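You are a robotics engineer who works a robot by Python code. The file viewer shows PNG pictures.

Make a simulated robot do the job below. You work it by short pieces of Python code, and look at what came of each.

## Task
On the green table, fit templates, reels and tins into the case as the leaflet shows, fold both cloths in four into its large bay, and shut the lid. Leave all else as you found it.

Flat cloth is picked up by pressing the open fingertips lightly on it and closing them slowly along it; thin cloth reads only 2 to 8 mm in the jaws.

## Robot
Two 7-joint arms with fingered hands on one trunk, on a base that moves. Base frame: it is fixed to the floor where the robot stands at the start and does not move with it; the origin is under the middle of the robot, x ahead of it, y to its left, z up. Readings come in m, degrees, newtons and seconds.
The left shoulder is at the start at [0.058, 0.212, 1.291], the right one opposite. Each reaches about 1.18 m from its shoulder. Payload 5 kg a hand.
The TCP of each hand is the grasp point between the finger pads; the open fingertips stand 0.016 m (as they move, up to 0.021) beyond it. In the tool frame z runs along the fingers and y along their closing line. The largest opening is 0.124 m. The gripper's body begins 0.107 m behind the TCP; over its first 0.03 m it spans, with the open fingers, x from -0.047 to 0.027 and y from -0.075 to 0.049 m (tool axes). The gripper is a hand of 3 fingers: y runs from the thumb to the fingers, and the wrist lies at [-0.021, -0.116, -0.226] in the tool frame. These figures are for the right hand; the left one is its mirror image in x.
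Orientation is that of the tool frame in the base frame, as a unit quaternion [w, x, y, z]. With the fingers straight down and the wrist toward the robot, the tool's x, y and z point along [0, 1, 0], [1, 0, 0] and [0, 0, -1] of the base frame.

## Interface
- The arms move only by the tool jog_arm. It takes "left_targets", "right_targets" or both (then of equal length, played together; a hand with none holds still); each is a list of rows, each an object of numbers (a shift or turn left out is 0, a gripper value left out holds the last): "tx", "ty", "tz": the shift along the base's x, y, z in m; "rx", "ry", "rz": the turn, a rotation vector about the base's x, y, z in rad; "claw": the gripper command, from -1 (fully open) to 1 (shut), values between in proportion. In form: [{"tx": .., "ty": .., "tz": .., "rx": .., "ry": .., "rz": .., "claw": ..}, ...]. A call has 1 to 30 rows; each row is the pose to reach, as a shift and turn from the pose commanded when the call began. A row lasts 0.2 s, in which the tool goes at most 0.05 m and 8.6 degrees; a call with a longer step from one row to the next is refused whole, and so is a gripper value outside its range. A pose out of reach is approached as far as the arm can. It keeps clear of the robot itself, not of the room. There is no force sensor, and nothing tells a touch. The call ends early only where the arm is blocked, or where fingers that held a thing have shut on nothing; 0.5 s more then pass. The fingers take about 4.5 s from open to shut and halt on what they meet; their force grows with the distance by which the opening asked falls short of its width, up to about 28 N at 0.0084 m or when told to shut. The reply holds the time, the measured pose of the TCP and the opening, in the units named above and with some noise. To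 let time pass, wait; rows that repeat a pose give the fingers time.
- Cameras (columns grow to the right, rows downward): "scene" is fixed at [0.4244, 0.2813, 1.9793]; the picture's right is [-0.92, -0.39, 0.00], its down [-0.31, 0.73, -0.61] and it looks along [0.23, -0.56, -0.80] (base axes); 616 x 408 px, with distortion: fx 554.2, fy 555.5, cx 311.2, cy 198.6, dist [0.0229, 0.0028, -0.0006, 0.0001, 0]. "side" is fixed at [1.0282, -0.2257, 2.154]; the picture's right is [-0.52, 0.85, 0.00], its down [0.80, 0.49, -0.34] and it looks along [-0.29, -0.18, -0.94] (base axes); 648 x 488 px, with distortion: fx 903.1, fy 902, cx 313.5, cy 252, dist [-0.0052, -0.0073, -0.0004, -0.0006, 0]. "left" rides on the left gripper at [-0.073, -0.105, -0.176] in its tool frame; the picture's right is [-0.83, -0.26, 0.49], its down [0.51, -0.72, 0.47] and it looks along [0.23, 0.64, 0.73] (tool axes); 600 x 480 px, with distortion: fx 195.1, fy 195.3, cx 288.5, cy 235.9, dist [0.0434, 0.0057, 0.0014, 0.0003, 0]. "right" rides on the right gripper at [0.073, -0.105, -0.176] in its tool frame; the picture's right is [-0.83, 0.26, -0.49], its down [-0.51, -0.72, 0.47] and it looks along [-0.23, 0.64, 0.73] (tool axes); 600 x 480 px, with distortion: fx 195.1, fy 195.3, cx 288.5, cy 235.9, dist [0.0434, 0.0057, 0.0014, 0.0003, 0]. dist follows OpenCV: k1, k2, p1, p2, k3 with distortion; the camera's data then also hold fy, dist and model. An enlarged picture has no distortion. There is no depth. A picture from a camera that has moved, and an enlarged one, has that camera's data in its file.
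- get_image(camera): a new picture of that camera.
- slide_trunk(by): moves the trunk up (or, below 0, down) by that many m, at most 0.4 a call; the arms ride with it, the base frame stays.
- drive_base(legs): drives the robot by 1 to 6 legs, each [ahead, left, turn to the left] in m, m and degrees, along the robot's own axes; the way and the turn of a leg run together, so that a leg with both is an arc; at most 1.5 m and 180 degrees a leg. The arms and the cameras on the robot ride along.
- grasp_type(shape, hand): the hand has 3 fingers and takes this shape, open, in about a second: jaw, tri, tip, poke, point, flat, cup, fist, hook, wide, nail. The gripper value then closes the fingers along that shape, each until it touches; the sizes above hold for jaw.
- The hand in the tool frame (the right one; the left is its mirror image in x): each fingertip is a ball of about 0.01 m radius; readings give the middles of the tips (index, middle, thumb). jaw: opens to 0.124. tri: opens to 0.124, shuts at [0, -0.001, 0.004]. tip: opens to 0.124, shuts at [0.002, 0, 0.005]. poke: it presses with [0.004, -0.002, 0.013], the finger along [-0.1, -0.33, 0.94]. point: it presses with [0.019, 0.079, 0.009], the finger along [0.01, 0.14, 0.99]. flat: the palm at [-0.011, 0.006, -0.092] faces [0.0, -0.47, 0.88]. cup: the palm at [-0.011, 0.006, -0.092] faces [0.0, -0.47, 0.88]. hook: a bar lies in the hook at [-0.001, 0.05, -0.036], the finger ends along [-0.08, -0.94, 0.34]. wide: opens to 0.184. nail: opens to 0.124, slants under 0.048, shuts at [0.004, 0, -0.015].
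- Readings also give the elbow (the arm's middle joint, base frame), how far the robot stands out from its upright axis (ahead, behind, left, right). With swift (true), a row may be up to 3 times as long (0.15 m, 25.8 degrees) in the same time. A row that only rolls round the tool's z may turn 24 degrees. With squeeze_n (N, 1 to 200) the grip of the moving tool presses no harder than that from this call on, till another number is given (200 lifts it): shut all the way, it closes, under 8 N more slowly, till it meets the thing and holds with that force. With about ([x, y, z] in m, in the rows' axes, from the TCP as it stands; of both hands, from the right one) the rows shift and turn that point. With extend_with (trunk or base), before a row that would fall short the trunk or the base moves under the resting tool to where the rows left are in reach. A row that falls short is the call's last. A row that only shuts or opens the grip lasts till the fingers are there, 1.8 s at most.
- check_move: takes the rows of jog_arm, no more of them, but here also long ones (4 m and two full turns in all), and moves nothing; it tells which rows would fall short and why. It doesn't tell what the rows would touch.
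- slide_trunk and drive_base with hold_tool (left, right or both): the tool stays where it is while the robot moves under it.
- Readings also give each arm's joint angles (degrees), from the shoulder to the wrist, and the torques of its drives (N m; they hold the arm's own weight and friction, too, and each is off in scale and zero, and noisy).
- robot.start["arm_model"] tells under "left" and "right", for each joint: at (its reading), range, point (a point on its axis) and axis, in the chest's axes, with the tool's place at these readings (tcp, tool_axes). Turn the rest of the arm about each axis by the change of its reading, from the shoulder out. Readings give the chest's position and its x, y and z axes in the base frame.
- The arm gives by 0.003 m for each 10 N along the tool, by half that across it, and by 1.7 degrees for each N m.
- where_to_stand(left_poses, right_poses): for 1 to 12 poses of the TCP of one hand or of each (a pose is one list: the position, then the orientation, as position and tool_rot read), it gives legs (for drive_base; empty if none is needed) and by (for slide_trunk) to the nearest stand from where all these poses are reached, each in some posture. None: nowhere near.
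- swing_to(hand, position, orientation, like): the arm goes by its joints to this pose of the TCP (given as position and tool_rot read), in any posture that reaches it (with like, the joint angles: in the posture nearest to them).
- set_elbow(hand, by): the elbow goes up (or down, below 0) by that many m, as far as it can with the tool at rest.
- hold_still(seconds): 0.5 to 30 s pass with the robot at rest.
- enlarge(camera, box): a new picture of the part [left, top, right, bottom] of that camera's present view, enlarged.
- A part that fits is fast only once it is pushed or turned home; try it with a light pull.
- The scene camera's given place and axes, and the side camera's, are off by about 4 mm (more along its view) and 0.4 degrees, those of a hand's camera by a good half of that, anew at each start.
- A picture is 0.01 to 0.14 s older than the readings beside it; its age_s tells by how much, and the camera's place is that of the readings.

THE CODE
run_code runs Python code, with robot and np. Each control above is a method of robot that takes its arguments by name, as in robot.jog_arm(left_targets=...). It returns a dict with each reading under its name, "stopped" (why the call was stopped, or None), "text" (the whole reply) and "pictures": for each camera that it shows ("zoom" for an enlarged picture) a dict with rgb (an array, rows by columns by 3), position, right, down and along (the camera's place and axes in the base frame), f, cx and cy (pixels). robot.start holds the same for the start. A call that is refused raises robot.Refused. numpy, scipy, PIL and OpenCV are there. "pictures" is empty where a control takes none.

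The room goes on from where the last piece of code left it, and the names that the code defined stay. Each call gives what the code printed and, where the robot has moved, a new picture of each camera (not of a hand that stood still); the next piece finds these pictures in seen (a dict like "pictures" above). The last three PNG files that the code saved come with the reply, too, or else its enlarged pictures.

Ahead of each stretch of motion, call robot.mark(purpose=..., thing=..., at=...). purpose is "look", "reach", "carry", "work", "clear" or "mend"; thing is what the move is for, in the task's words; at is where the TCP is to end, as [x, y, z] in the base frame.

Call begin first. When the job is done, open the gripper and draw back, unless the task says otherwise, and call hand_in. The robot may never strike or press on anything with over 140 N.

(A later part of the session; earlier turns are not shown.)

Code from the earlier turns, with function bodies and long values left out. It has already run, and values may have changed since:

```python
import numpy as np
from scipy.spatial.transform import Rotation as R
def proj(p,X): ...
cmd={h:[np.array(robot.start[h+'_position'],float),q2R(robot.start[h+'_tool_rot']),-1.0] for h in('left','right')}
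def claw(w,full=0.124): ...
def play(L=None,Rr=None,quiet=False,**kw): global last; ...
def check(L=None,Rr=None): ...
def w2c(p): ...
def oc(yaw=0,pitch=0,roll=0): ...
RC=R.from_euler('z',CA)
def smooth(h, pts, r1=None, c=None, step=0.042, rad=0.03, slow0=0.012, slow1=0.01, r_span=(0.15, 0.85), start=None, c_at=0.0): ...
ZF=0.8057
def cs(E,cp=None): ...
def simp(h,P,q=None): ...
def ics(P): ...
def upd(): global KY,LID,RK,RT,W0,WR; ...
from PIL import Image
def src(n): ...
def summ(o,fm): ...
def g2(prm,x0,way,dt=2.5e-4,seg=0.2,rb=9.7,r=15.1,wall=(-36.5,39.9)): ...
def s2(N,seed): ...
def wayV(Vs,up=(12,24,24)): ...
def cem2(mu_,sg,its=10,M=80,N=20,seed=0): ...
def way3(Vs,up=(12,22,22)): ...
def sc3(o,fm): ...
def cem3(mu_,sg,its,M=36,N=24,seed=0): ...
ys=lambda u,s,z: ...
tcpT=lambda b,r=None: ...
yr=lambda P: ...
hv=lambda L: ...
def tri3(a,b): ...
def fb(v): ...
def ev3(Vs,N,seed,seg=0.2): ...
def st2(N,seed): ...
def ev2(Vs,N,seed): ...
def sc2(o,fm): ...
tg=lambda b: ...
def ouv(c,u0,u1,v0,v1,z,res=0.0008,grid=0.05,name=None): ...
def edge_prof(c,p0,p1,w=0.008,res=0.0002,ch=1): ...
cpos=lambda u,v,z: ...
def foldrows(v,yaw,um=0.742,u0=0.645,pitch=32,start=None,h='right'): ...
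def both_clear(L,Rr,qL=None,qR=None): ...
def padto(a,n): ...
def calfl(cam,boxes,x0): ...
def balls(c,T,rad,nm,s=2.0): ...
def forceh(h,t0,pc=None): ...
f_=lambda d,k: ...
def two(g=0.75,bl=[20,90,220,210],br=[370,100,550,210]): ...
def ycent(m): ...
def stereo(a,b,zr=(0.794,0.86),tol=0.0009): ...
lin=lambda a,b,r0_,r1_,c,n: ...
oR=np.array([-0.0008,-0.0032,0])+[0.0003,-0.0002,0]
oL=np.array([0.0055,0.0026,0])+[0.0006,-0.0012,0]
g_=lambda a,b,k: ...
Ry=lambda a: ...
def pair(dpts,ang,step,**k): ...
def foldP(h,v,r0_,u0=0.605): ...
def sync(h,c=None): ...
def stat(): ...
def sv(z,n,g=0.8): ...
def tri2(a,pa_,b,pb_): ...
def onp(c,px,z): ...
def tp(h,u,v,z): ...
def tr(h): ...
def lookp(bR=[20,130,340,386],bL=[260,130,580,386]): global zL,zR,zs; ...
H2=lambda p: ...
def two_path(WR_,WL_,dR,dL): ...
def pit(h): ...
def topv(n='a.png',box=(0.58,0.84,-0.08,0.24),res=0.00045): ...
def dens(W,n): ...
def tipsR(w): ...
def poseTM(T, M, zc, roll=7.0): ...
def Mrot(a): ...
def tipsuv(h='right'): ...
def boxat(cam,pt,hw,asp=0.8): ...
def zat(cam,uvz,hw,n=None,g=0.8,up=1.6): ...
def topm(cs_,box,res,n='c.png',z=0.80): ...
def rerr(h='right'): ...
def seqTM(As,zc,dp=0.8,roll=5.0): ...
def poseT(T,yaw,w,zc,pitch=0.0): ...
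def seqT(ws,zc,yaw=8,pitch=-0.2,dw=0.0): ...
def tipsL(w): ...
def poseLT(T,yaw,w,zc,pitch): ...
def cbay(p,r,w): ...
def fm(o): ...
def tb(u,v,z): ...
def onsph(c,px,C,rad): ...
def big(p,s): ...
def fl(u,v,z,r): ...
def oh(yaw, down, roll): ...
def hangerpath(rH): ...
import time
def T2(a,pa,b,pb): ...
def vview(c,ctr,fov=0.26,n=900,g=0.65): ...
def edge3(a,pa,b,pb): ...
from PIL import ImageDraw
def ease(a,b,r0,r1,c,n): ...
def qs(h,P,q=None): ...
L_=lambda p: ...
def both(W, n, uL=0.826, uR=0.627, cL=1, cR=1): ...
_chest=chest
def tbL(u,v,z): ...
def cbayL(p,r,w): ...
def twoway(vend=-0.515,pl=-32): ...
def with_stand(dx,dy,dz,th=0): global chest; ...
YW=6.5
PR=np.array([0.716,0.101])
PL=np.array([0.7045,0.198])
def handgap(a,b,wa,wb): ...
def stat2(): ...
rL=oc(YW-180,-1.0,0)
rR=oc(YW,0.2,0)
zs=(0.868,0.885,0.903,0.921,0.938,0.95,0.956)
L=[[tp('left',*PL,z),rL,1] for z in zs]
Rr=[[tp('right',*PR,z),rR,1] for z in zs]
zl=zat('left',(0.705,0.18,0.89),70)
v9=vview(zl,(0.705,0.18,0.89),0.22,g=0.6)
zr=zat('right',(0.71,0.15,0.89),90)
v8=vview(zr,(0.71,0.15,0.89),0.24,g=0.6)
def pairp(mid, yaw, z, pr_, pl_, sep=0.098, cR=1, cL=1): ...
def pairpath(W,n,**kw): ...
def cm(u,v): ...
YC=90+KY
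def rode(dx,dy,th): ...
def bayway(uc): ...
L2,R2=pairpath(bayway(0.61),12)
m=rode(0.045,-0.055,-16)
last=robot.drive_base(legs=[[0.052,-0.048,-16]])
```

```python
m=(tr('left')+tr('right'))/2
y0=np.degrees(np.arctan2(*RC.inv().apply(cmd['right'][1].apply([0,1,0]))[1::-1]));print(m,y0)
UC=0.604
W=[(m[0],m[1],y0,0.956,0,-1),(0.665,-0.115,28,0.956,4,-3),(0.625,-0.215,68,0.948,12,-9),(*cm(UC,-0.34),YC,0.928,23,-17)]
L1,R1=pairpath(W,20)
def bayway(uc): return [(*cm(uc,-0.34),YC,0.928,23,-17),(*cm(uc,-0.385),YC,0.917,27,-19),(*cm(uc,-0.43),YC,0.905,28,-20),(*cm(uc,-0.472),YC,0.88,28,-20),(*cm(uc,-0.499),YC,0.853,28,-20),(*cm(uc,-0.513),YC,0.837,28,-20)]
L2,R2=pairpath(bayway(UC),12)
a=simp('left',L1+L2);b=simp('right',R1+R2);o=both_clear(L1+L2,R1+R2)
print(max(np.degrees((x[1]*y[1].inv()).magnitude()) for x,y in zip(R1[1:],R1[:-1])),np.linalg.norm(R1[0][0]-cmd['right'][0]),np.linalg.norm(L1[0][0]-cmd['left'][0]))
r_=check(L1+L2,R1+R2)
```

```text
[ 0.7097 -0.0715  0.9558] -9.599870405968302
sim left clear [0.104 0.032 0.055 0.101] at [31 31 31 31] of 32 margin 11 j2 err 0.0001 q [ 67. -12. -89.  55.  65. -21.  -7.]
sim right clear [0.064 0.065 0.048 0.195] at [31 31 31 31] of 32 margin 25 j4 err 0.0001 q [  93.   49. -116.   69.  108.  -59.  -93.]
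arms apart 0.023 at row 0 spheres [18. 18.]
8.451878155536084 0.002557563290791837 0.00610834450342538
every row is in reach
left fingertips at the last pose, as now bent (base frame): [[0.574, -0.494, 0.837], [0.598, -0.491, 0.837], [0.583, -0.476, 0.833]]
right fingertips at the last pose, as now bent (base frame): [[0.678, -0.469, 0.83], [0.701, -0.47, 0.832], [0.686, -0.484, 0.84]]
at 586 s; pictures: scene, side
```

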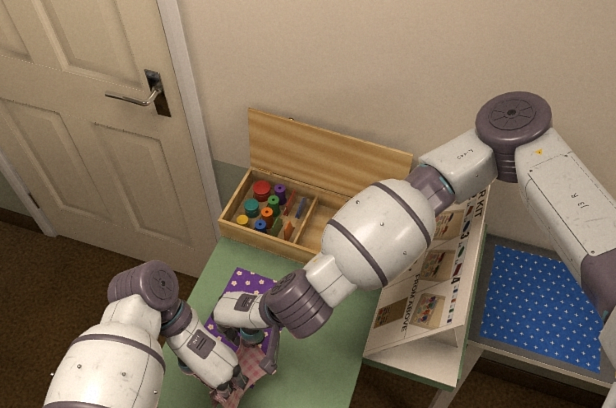

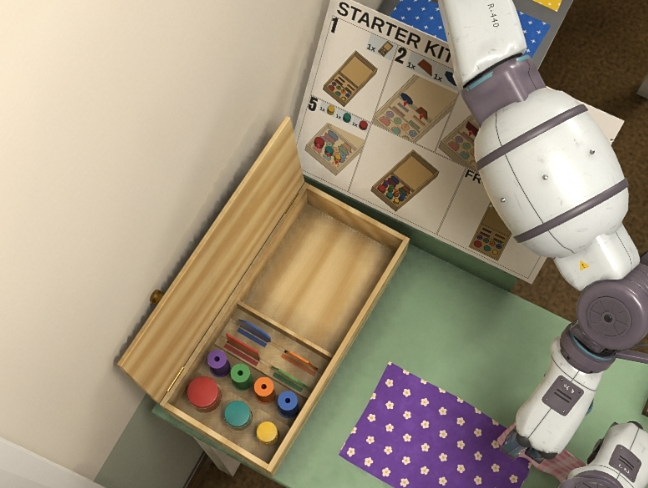

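```python
L1,R1=pairpath(W,23,sep=0.099)
robot.mark(purpose='carry',thing='pink cloth',at=[float(x) for x in R2[-1][0]])
play(L1,R1,squeeze_n=15);time.sleep(0.5)
def boxlines(c,n,s=1.6,d=(0,0,0)):
    im=Image.fromarray((255*(c['rgb']/255.)**0.7).astype(np.uint8)).resize((int(c['rgb'].shape[1]*s),int(c['rgb'].shape[0]*s)),Image.BICUBIC);dr=ImageDraw.Draw(im)
    def ln(a,b,col):
        P=np.array([cpos(*(x+np.array(d))) for x in cs(np.linspace(a,b,14))]);ok=(P-np.array(c['position']))@np.array(c['along'])>0.03
        q=(proj(c,P)[ok]+0.5)*s
        for p in q: dr.ellipse([p[0]-1.6,p[1]-1.6,p[0]+1.6,p[1]+1.6],fill=col)
    zt=0.8677
    for a,b in (((0.5035,-0.5665,zt),(0.89,-0.5665,zt)),((0.5035,-0.3964,zt),(0.89,-0.3964,zt)),((0.5035,-0.5665,zt),(0.5035,-0.3964,zt)),((0.4955,-0.3884,zt),(0.9015,-0.3884,zt)),((0.4955,-0.575,zt),(0.4955,-0.3884,zt)),((0.7064,-0.5665,0.843),(0.7064,-0.3964,0.843))): ln(a,b,(255,0,0))
    for a,b in (((0.5035,-0.5665,ZF),(0.7064,-0.5665,ZF)),((0.5035,-0.5665,ZF),(0.5035,-0.3964,ZF)),((0.7064,-0.5665,ZF),(0.7064,-0.3964,ZF)),((0.4955,-0.3884,0.7975),(0.9015,-0.3884,0.7975))): ln(a,b,(0,0,255))
    im.save(n)
zr=zat('right',(0.59,-0.47,0.85),130);zl=zat('left',(0.58,-0.46,0.85),130)
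boxlines(zr,'a.png');boxlines(zl,'b.png')
```

```text
left pos [ 0.5791 -0.3087  0.9286] err [0.0008 0.0019 0.0006] rot err [ 0.1 -0.3  0.1] open 0.0021 elbow [0.6139, 0.3111, 1.1141] q [67.4, 10.9, -83.1, 93.7, 48.7, -38.7, 11.4]
right pos [ 0.6843 -0.3036  0.9284] err [0.0004 0.0007 0.0004] rot err [ 0.2 -0.1  0.2] open 0.0038 elbow [0.3238, -0.4611, 1.3601] q [101.3, 49.4, -114.8, 90.6, 105.2, -61.0, -72.5]
t 590.8 stopped None
at 593 s; pictures: scene, right, left, side, a.png, b.png
```

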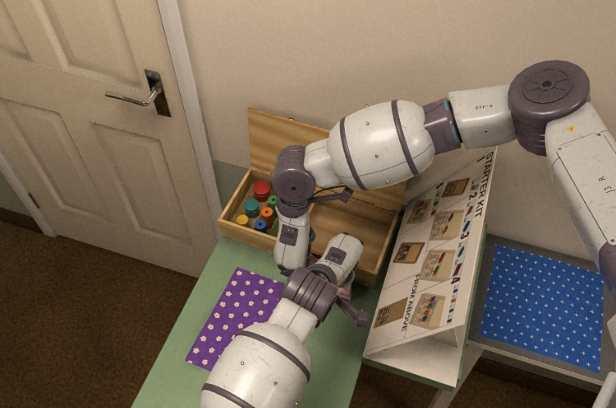

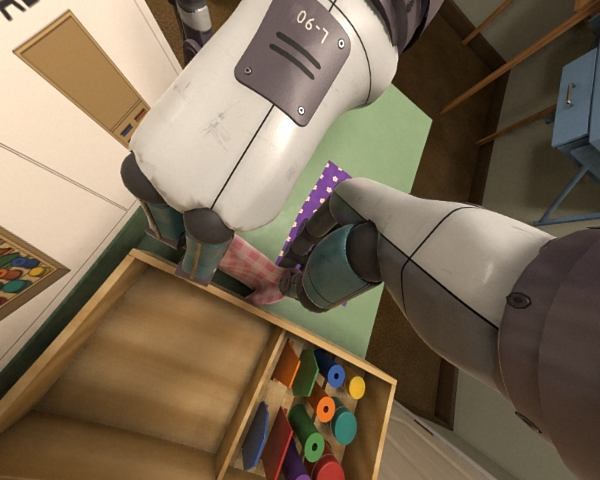

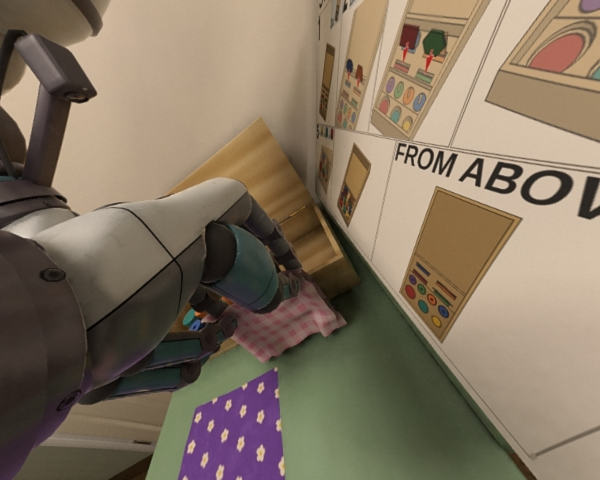

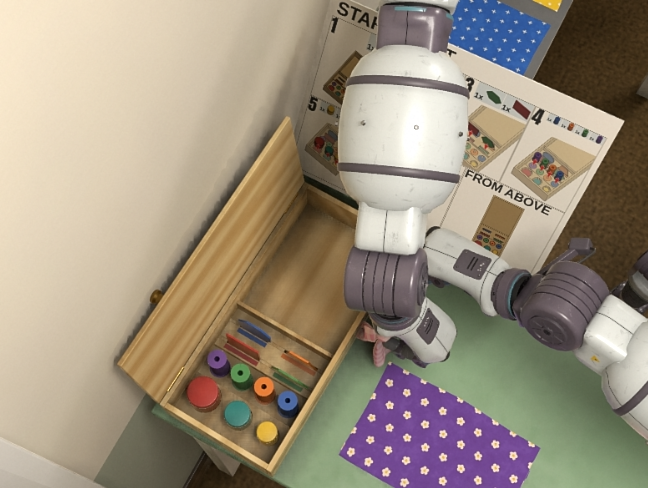

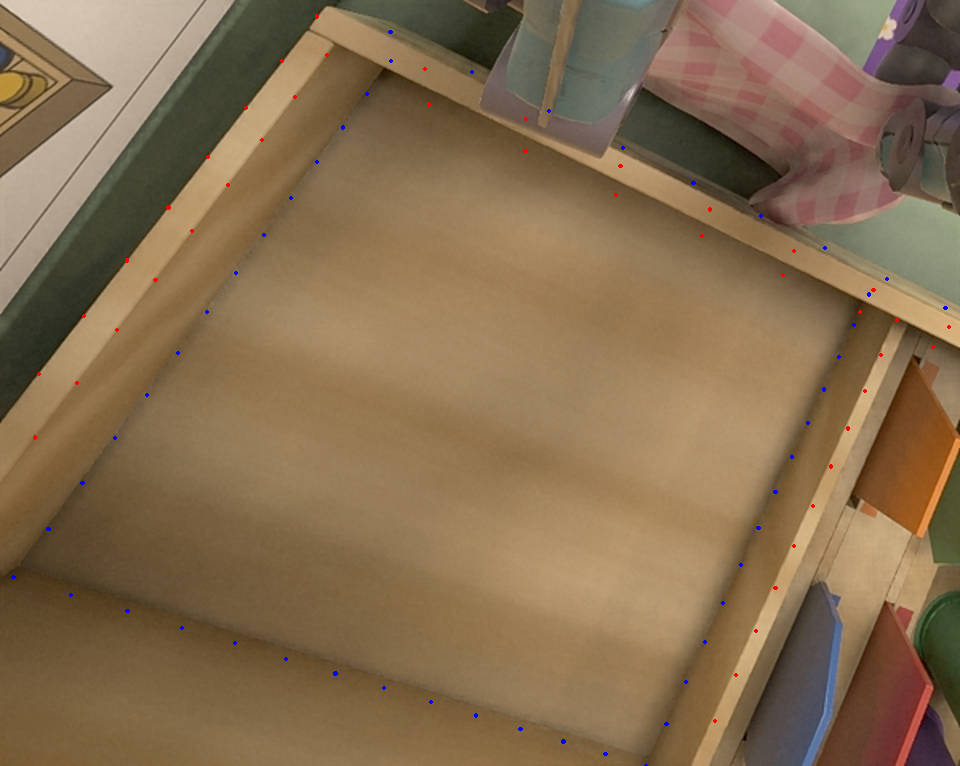

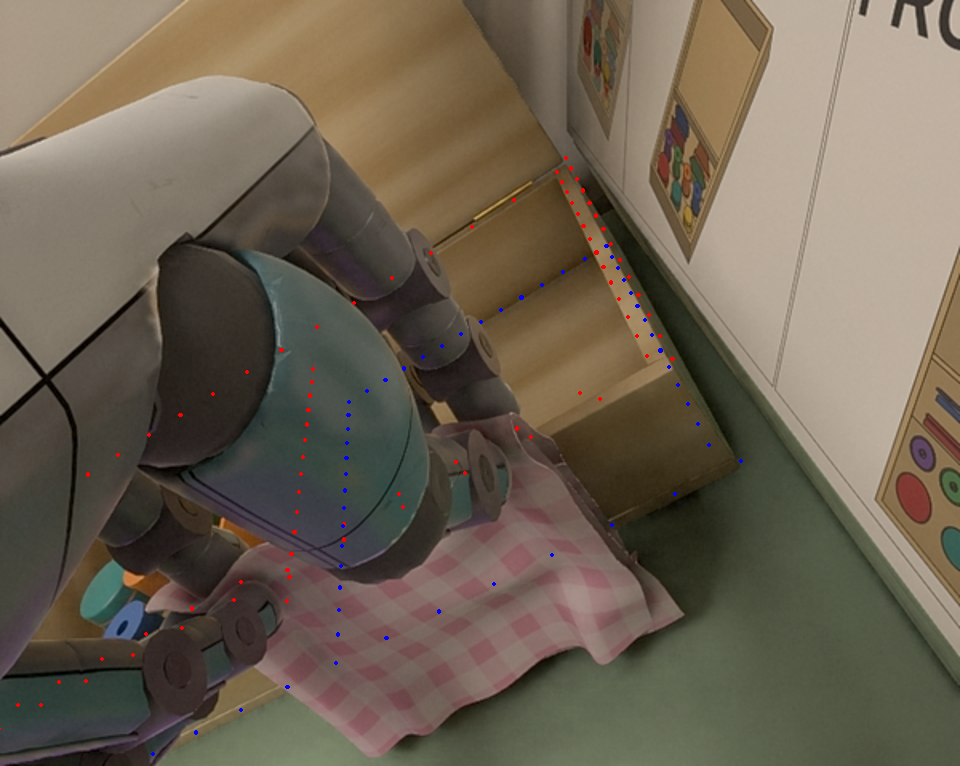

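```python
L2,R2=pairpath(bayway(UC),14,sep=0.099)
for i,(a,b) in enumerate(zip(L2,R2)):
    f=min(1,(i+1)/5);a[0]=a[0]+RC.apply([0.001*f,0.002*f,0]);b[0]=b[0]+RC.apply([0.001*f,0.004*f,0])
a=simp('left',L2);b=simp('right',R2)
if a and b:
    robot.mark(purpose='carry',thing='pink cloth',at=[float(x) for x in R2[-1][0]])
    play(L2[:9],R2[:9],squeeze_n=15);time.sleep(0.3)
    print(ics(tr('left')),ics(tr('right')))
    zr=zat('right',(0.60,-0.46,0.84),130);zl=zat('left',(0.58,-0.44,0.85),130)
    boxlines(zr,'a.png');boxlines(zl,'b.png')
    zs=zat('side',(0.6,-0.46,0.84),110,'c.png')
```

```text
sim left clear [0.106 0.032 0.057 0.101] at [13 13 13 13] of 14 margin 11 j2 err 0.0001 q [ 66. -12. -88.  55.  64. -22.  -8.]
sim right clear [0.066 0.064 0.051 0.195] at [ 6 13 13 13] of 14 margin 31 j3 err 0.0001 q [  93.   49. -115.   69.  107.  -60.  -93.]
left pos [ 0.5816 -0.4522  0.8699] err [0.0002 0.0002 0.0006] rot err [-0.  -0.1 -0. ] open 0.0021 elbow [0.5651, 0.1699, 1.1131] q [67.0, -6.9, -86.5, 65.7, 56.5, -26.3, 0.6]
right pos [ 0.6864 -0.4437  0.8698] err [-0.0004  0.0004  0.0005] rot err [ 0.2  0.2 -0.1] open 0.0038 elbow [0.318, -0.462, 1.3319] q [96.6, 49.8, -116.6, 75.1, 106.3, -60.7, -87.5]
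t 596.2 stopped None
[[ 0.5554 -0.4818  0.8693]] [[ 0.6543 -0.4798  0.8693]]
at 599 s; pictures: scene, right, left, side, a.png, b.png, c.png
```

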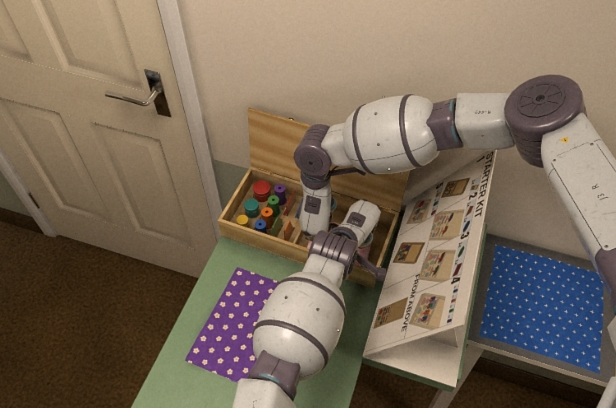

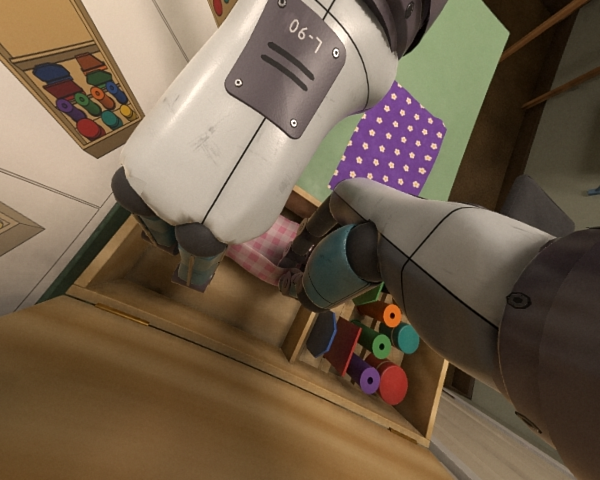

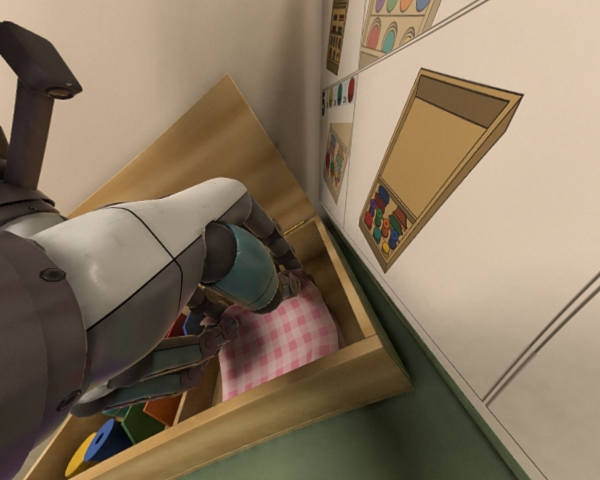

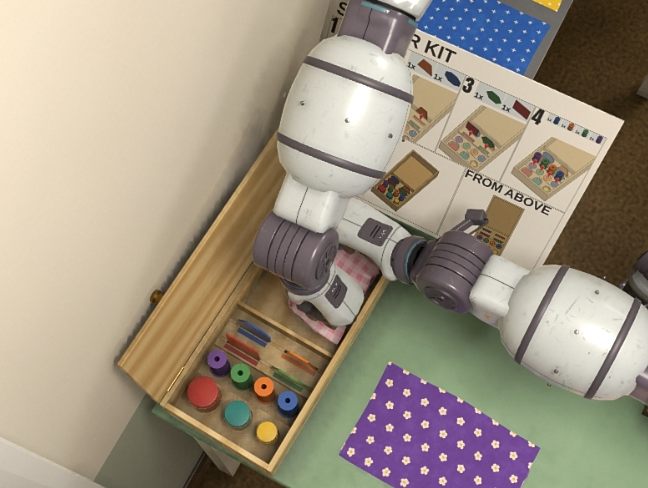

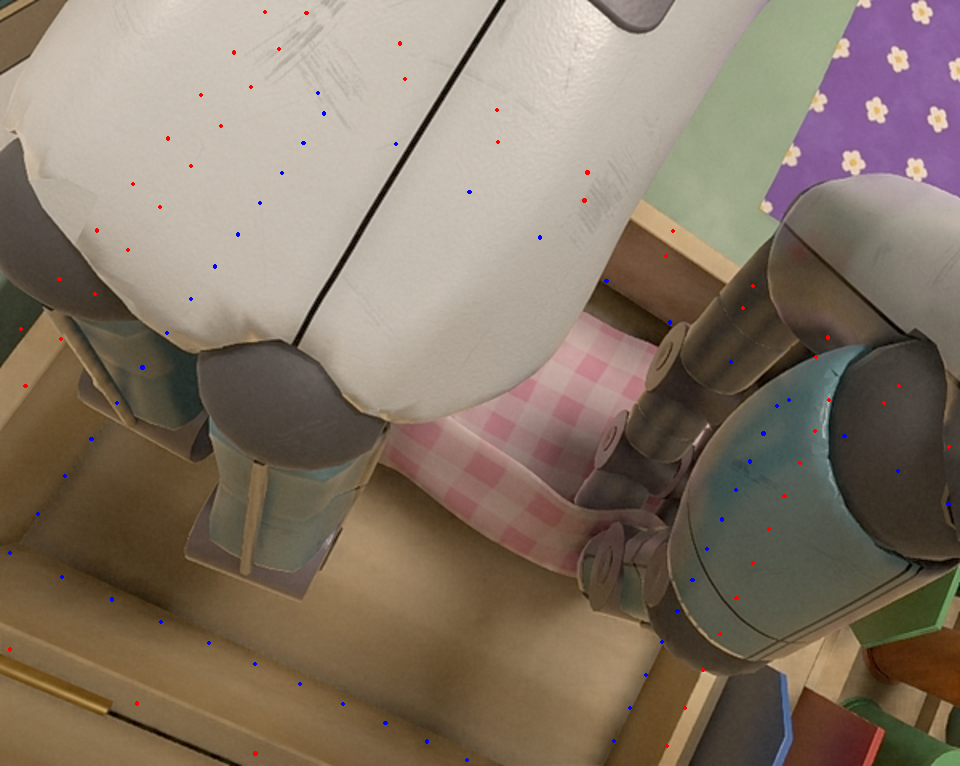

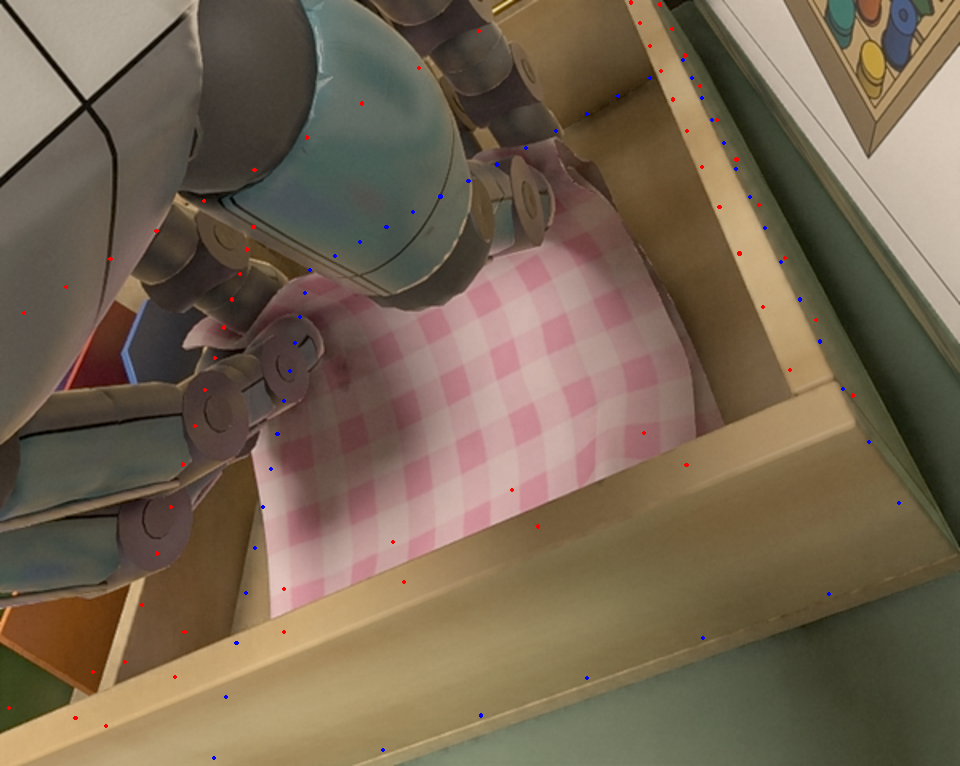

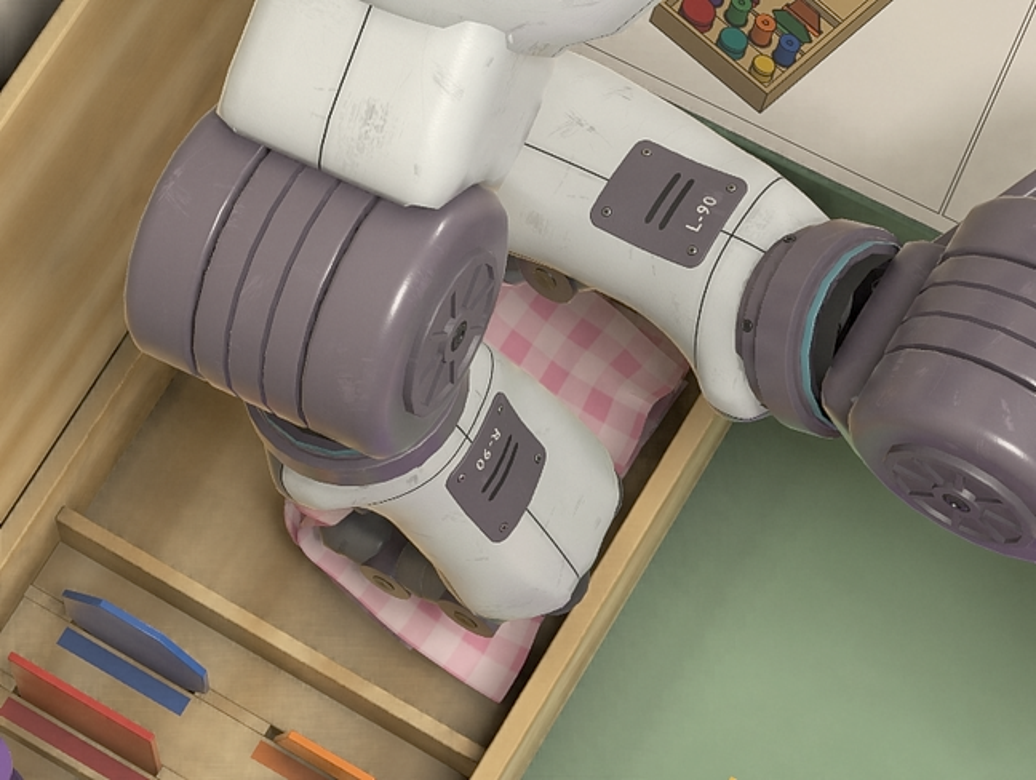

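```python
dL=RC.apply([0.001,0.002,0]);dR=RC.apply([0.001,0.004,0])
def bp_(v,z,pr_=28,pl_=-20,w=None,uc=UC,sep=0.099):
    c=1 if w is None else claw(w);a,b=pairp(cm(uc,v),YC,z,pr_,pl_,sep=sep,cR=c,cL=c);return a,b
def addoff(P,d): return [[p+d,r,c] for p,r,c in P]
dn=[bp_(v,z) for v,z in ((-0.492,0.860),(-0.499,0.851),(-0.504,0.843),(-0.506,0.838))]
wr=0.026
rel=[bp_(-0.506+a/1000,0.838+b/1000,28,-20-2*min(i,3),w=wr) for i,(a,b) in enumerate(((-1,1),(-3,2.5),(-5,5),(-7,9),(-8,15),(-8,24),(-6,37),(2,55),(20,76),(50,92)))]
for (a,b),w in [(x,0.004) for x in dn]+[(x,min(wr,0.004+0.0054*(i+1))) for i,x in enumerate(rel)]: print('L',fm(cbayL(a[0],a[1],w)),'| R',fm(cbay(b[0],b[1],w)))
Ld,Rd=addoff([x[0] for x in dn],dL),addoff([x[1] for x in dn],dR);Lr,Rl=addoff([x[0] for x in rel],dL),addoff([x[1] for x in rel],dR)
simp('left',Ld+Lr);simp('right',Rd+Rl)
```

```text
L back 40 front 38 near 31 lid 47 floor 32 leaf 49 | R back 49 front 28 near 127 div 20 tpl 21 lid 58 floor 31
L back 32 front 36 near 30 lid 38 floor 23 leaf 44 | R back 42 front 31 near 127 div 18 tpl 20 lid 52 floor 22
L back 25 front 32 near 30 lid 32 floor 15 leaf 40 | R back 37 front 33 near 126 div 16 tpl 21 lid 48 floor 14
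L back 22 front 30 near 30 lid 30 floor 10 leaf 38 | R back 35 front 33 near 126 div 15 tpl 21 lid 46 floor 9
L back 19 front 31 near 30 lid 27 floor 10 leaf 38 | R back 32 front 34 near 127 div 15 tpl 21 lid 43 floor 9
L back 17 front 30 near 30 lid 24 floor 10 leaf 36 | R back 27 front 35 near 126 div 15 tpl 21 lid 39 floor 9
L back 14 front 30 near 30 lid 22 floor 10 leaf 34 | R back 23 front 36 near 126 div 15 tpl 21 lid 34 floor 10
L back 11 front 31 near 30 lid 20 floor 13 leaf 34 | R back 19 front 38 near 127 div 16 tpl 20 lid 29 floor 13
L back 12 front 36 near 31 lid 20 floor 19 leaf 37 | R back 17 front 40 near 127 div 18 tpl 20 lid 27 floor 19
L back 17 front 43 near 34 lid 21 floor 28 leaf 41 | R back 17 front 40 near 127 div 19 tpl 21 lid 26 floor 28
L back 24 front 50 near 38 lid 24 floor 41 leaf 48 | R back 23 front 40 near 129 div 24 tpl 24 lid 30 floor 41
L back 40 front 58 near 43 lid 35 floor 59 leaf 57 | R back 40 front 40 near 130 div 37 tpl 29 lid 40 floor 59
L back 68 front 60 near 51 lid 55 floor 80 leaf 68 | R back 67 front 45 near 135 div 55 tpl 43 lid 61 floor 80
L back 101 front 50 near 61 lid 87 floor 96 leaf 78 | R back 100 front 44 near 140 div 69 tpl 56 lid 93 floor 96
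sim left clear [0.112 0.029 0.063 0.09 ] at [4 7 4 7] of 14 margin 12 j2 err 0.0000 q [ 65.  -1. -81.  78.  50. -28.   4.]
sim right clear [0.063 0.067 0.055 0.196] at [13  3  7  3] of 14 margin 30 j3 err 0.0001 q [ 102.   52. -117.   82.  105.  -64.  -82.]
at 599 s; pictures: none, as the robot has not moved
```

```python
robot.mark(purpose='carry',thing='pink cloth',at=[float(x) for x in Rd[-1][0]])
play(Ld,Rd,squeeze_n=15,quiet=True);rerr('left');rerr('right')
if not last['stopped']:
    robot.mark(purpose='clear',thing='pink cloth',at=[float(x) for x in Rl[7][0]])
    play(Lr[:8],Rl[:8]);time.sleep(0.3)
zr=zat('right',(0.61,-0.50,0.83),110,'a.png');zl=zat('left',(0.59,-0.49,0.83),100,'b.png',g=0.65)
zs=zat('side',(0.6,-0.48,0.84),110,'c.png')
```

```text
left rot err tool axes [-0.04  0.18  0.09] pos err [-0.      0.      0.0008]
right rot err tool axes [-0.23  0.21 -0.01] pos err [0.0002 0.0004 0.0013]
left pos [ 0.5816 -0.4713  0.8944] err [-0.0001  0.0012  0.0014] rot err [-0.1 -0.2 -0.1] open 0.0252 elbow [0.559, 0.1689, 1.1049] q [65.7, -7.2, -84.1, 65.8, 56.1, -21.8, -1.6]
right pos [ 0.6866 -0.4622  0.8947] err [-0.0005  0.002   0.0017] rot err [0.1 0.2 0. ] open 0.0255 elbow [0.31, -0.4669, 1.342] q [98.2, 51.1, -115.9, 74.6, 106.8, -63.1, -89.2]
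t 604.1 stopped None
at 604 s; pictures: scene, right, left, side, a.png, b.png, c.png
```

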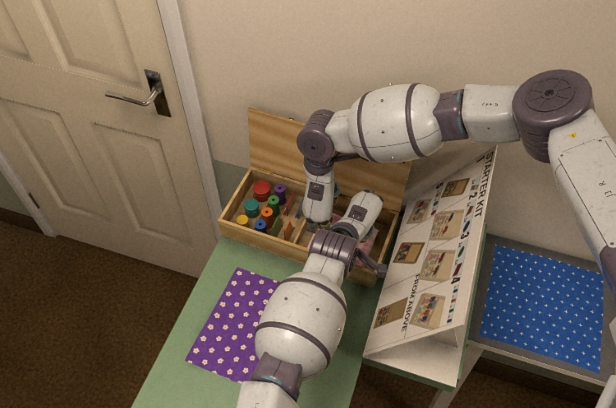

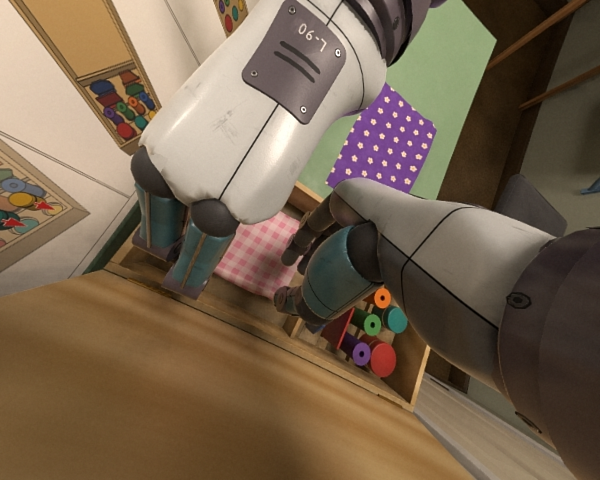

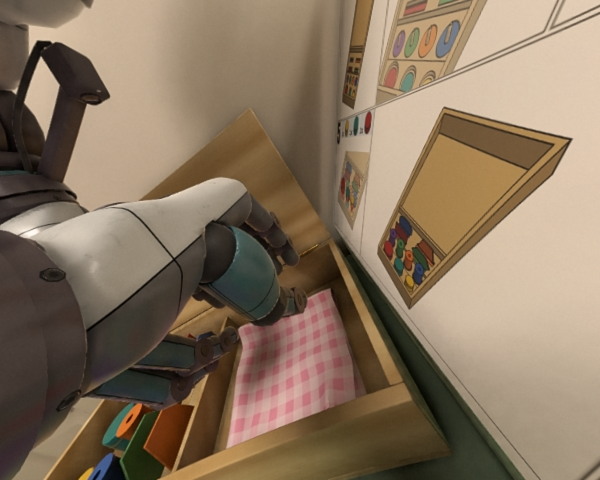

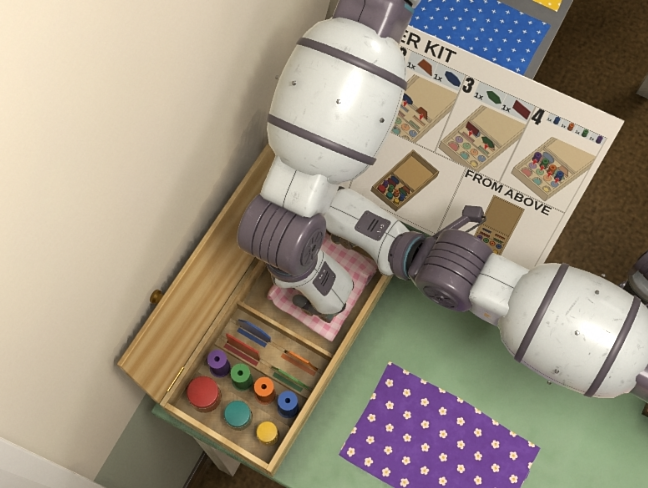

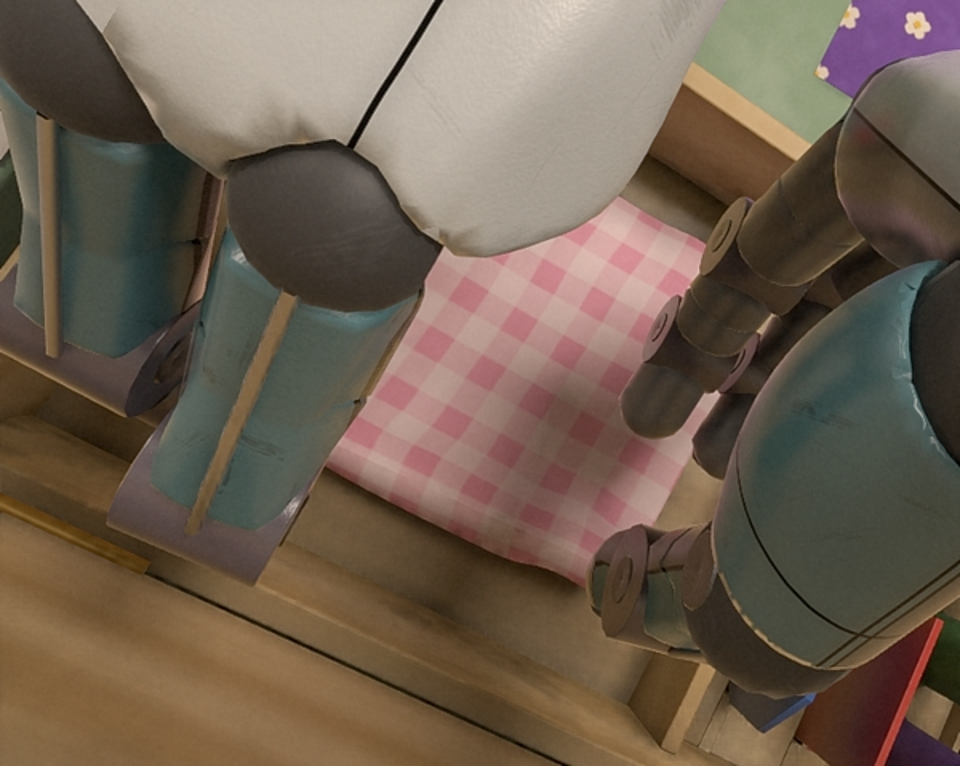

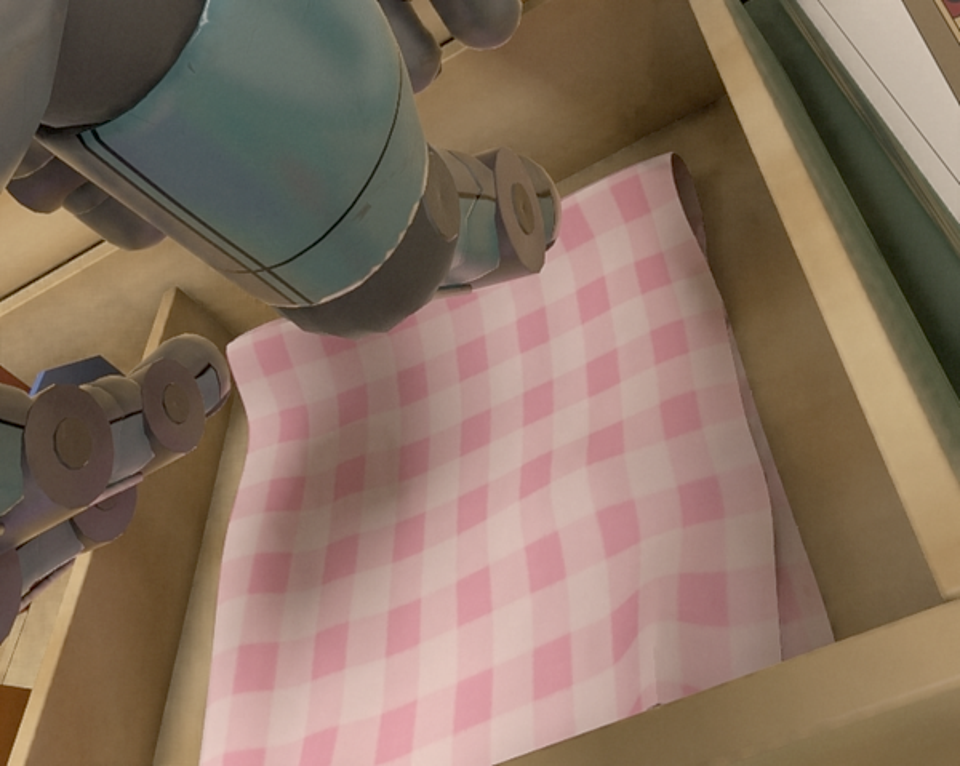

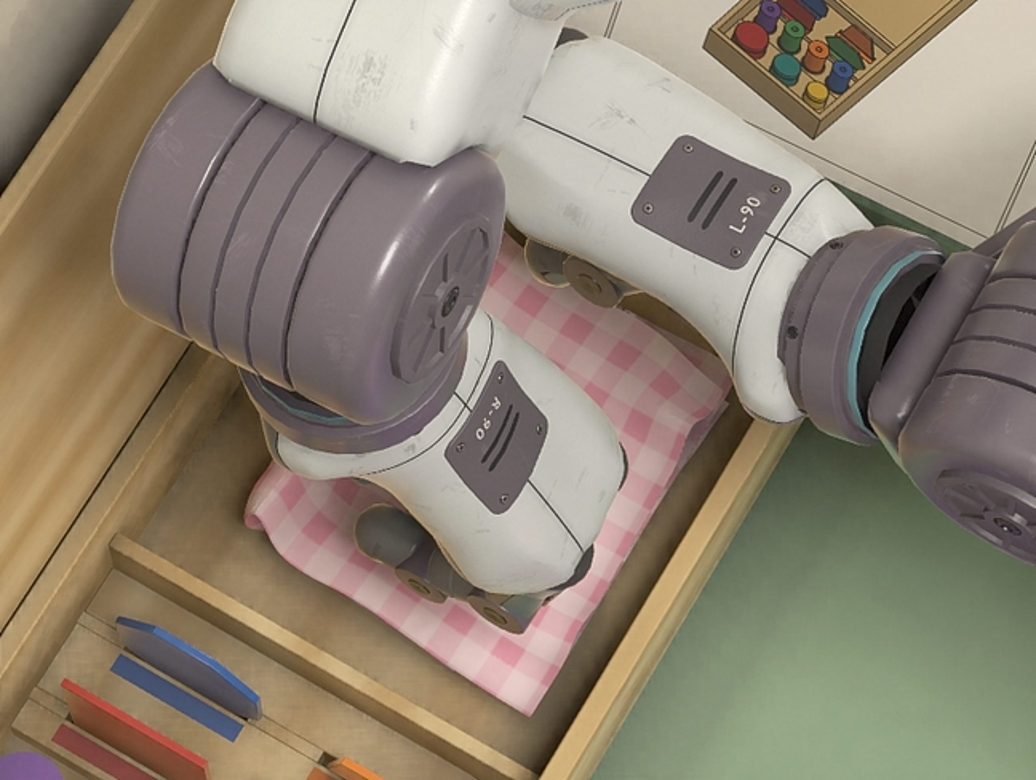

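```python
zs=zat('side',(0.76,-0.21,0.80),130);zc=zat('scene',(0.76,-0.21,0.80),90)
ims=[ouv(zs,0.64,0.92,-0.37,-0.05,0.801,res=0.0005,grid=0.02),ouv(zc,0.64,0.92,-0.37,-0.05,0.801,res=0.0005,grid=0.02)]
Image.fromarray(np.hstack(ims)).save('a.png')
YP=-2.7;w0=0.038
QR=np.array([0.812,-0.317]);QL=np.array([0.822,-0.104])
rR=oc(YP,0,0);rL=oc(YP,0,0)
def route():
    L=smooth('left',[Lr[9][0],tp('left',0.58,-0.30,0.95),tp('left',0.72,-0.11,0.92),tp('left',*QL,0.88),tp('left',*QL,0.835)],r1=rL,c=claw(w0),r_span=(0.25,0.85),step=0.04,slow1=0.008)
    Rr=smooth('right',[Rl[9][0],tp('right',0.70,-0.37,0.95),tp('right',*QR,0.90),tp('right',*QR,0.835)],r1=rR,c=claw(w0),r_span=(0.3,0.92),step=0.025,slow1=0.008)
    n=max(len(L),len(Rr));return L+[L[-1]]*(n-len(L)),Rr+[Rr[-1]]*(n-len(Rr))
L,Rr=route();print(len(L))
simp('left',L);simp('right',Rr);both_clear(L,Rr)
print([round(handgap(a,b,w0,w0)*1000) for a,b in zip(L,Rr)])
print([round(1000*min(cbay(b[0],b[1],w0).values())) for b in Rr]);print([round(1000*min(cbayL(a[0],a[1],w0).values())) for a in L])
```

```text
24
sim left clear [0.139 0.058 0.097 0.062] at [ 0  0  0 23] of 24 margin 16 j6 err 0.0001 q [ 46.  13. -52.  89.   2. -87.  65.]
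sim right clear [0.063 0.068 0.097 0.167] at [ 1 21  0 21] of 24 margin 27 j3 err 0.0001 q [  91.   42. -116.   83.   52.  -29.   53.]
arms apart 0.019 at row 23 spheres [20. 20.]
[25, 25, 28, 30, 39, 49, 58, 55, 54, 56, 63, 73, 79, 79, 80, 82, 86, 89, 59, 38, 31, 27, 24, 23]
[30, 34, 35, 39, 45, 56, 64, 68, 70, 67, 64, 62, 60, 60, 61, 63, 65, 64, 57, 35, 20, 11, 11, 11]
[45, 45, 36, 44, 69, 86, 102, 111, 109, 108, 106, 105, 104, 103, 102, 100, 99, 95, 85, 71, 55, 35, 20, 11]
at 604 s; pictures: a.png
```

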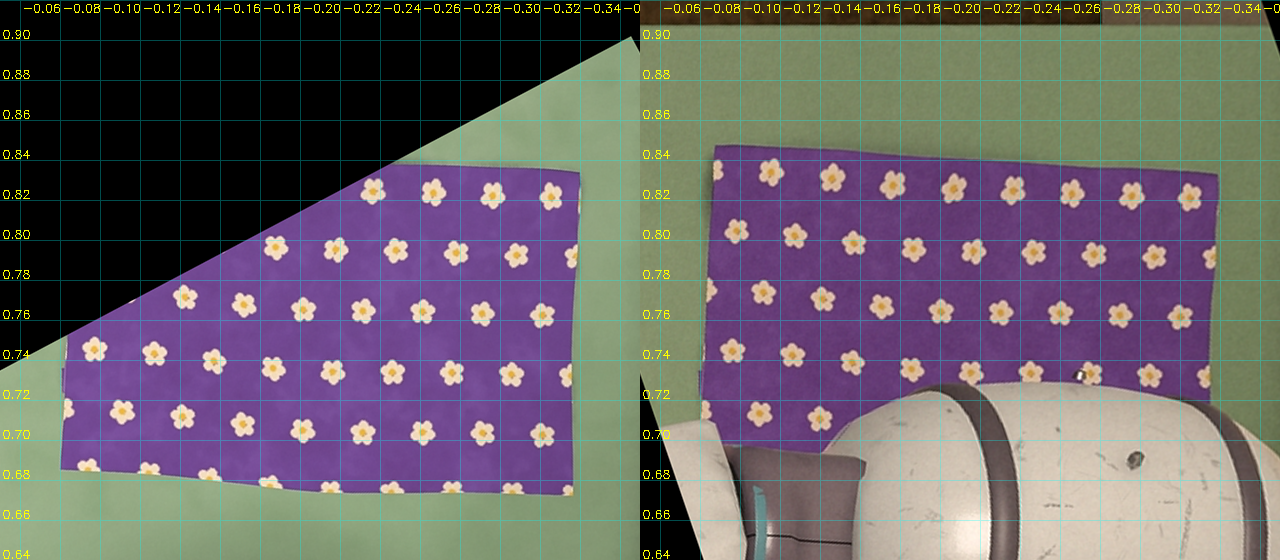

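```python
import time
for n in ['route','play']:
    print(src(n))
print(QR,QL,YP,YC,UC,KY)
for h in('left','right'): print(h,tr(h).round(4),cmd[h][2],last[h+'_opening'],np.round(last[h+'_joint angles']))
s=robot.get_image(camera='side')['pictures']['side'];sc_=robot.get_image(camera='scene')['pictures']['scene']
Image.fromarray(s['rgb']).resize((1296,976),Image.BICUBIC).save('a.png')
Image.fromarray(sc_['rgb']).resize((1232,816),Image.BICUBIC).save('b.png')
z=zat('side',(0.76,-0.21,0.80),110)
ouv(z,0.62,0.95,-0.42,0.0,0.80,res=0.0005,name='c.png');
```

```text
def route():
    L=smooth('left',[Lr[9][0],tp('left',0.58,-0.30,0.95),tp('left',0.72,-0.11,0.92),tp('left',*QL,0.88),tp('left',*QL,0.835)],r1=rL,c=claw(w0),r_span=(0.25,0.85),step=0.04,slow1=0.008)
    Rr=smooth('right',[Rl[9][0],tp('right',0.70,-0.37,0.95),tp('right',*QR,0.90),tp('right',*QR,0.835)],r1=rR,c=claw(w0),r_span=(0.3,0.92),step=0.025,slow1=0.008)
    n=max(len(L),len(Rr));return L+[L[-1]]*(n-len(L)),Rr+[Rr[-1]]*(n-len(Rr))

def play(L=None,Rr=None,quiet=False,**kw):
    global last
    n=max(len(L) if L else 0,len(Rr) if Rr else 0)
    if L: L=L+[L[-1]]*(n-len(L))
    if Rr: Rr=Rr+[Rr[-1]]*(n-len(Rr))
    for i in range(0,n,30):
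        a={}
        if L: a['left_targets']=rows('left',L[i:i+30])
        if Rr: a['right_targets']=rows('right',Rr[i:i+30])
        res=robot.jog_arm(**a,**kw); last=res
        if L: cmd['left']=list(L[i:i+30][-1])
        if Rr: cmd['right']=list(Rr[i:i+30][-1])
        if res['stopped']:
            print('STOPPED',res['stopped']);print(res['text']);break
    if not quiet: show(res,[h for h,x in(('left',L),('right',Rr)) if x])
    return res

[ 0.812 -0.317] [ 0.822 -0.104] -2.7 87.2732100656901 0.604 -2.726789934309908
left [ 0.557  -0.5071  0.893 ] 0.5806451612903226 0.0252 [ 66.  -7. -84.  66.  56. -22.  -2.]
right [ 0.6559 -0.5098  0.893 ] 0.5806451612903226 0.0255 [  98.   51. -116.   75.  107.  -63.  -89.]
at 604 s; pictures: a.png, b.png, c.png
```

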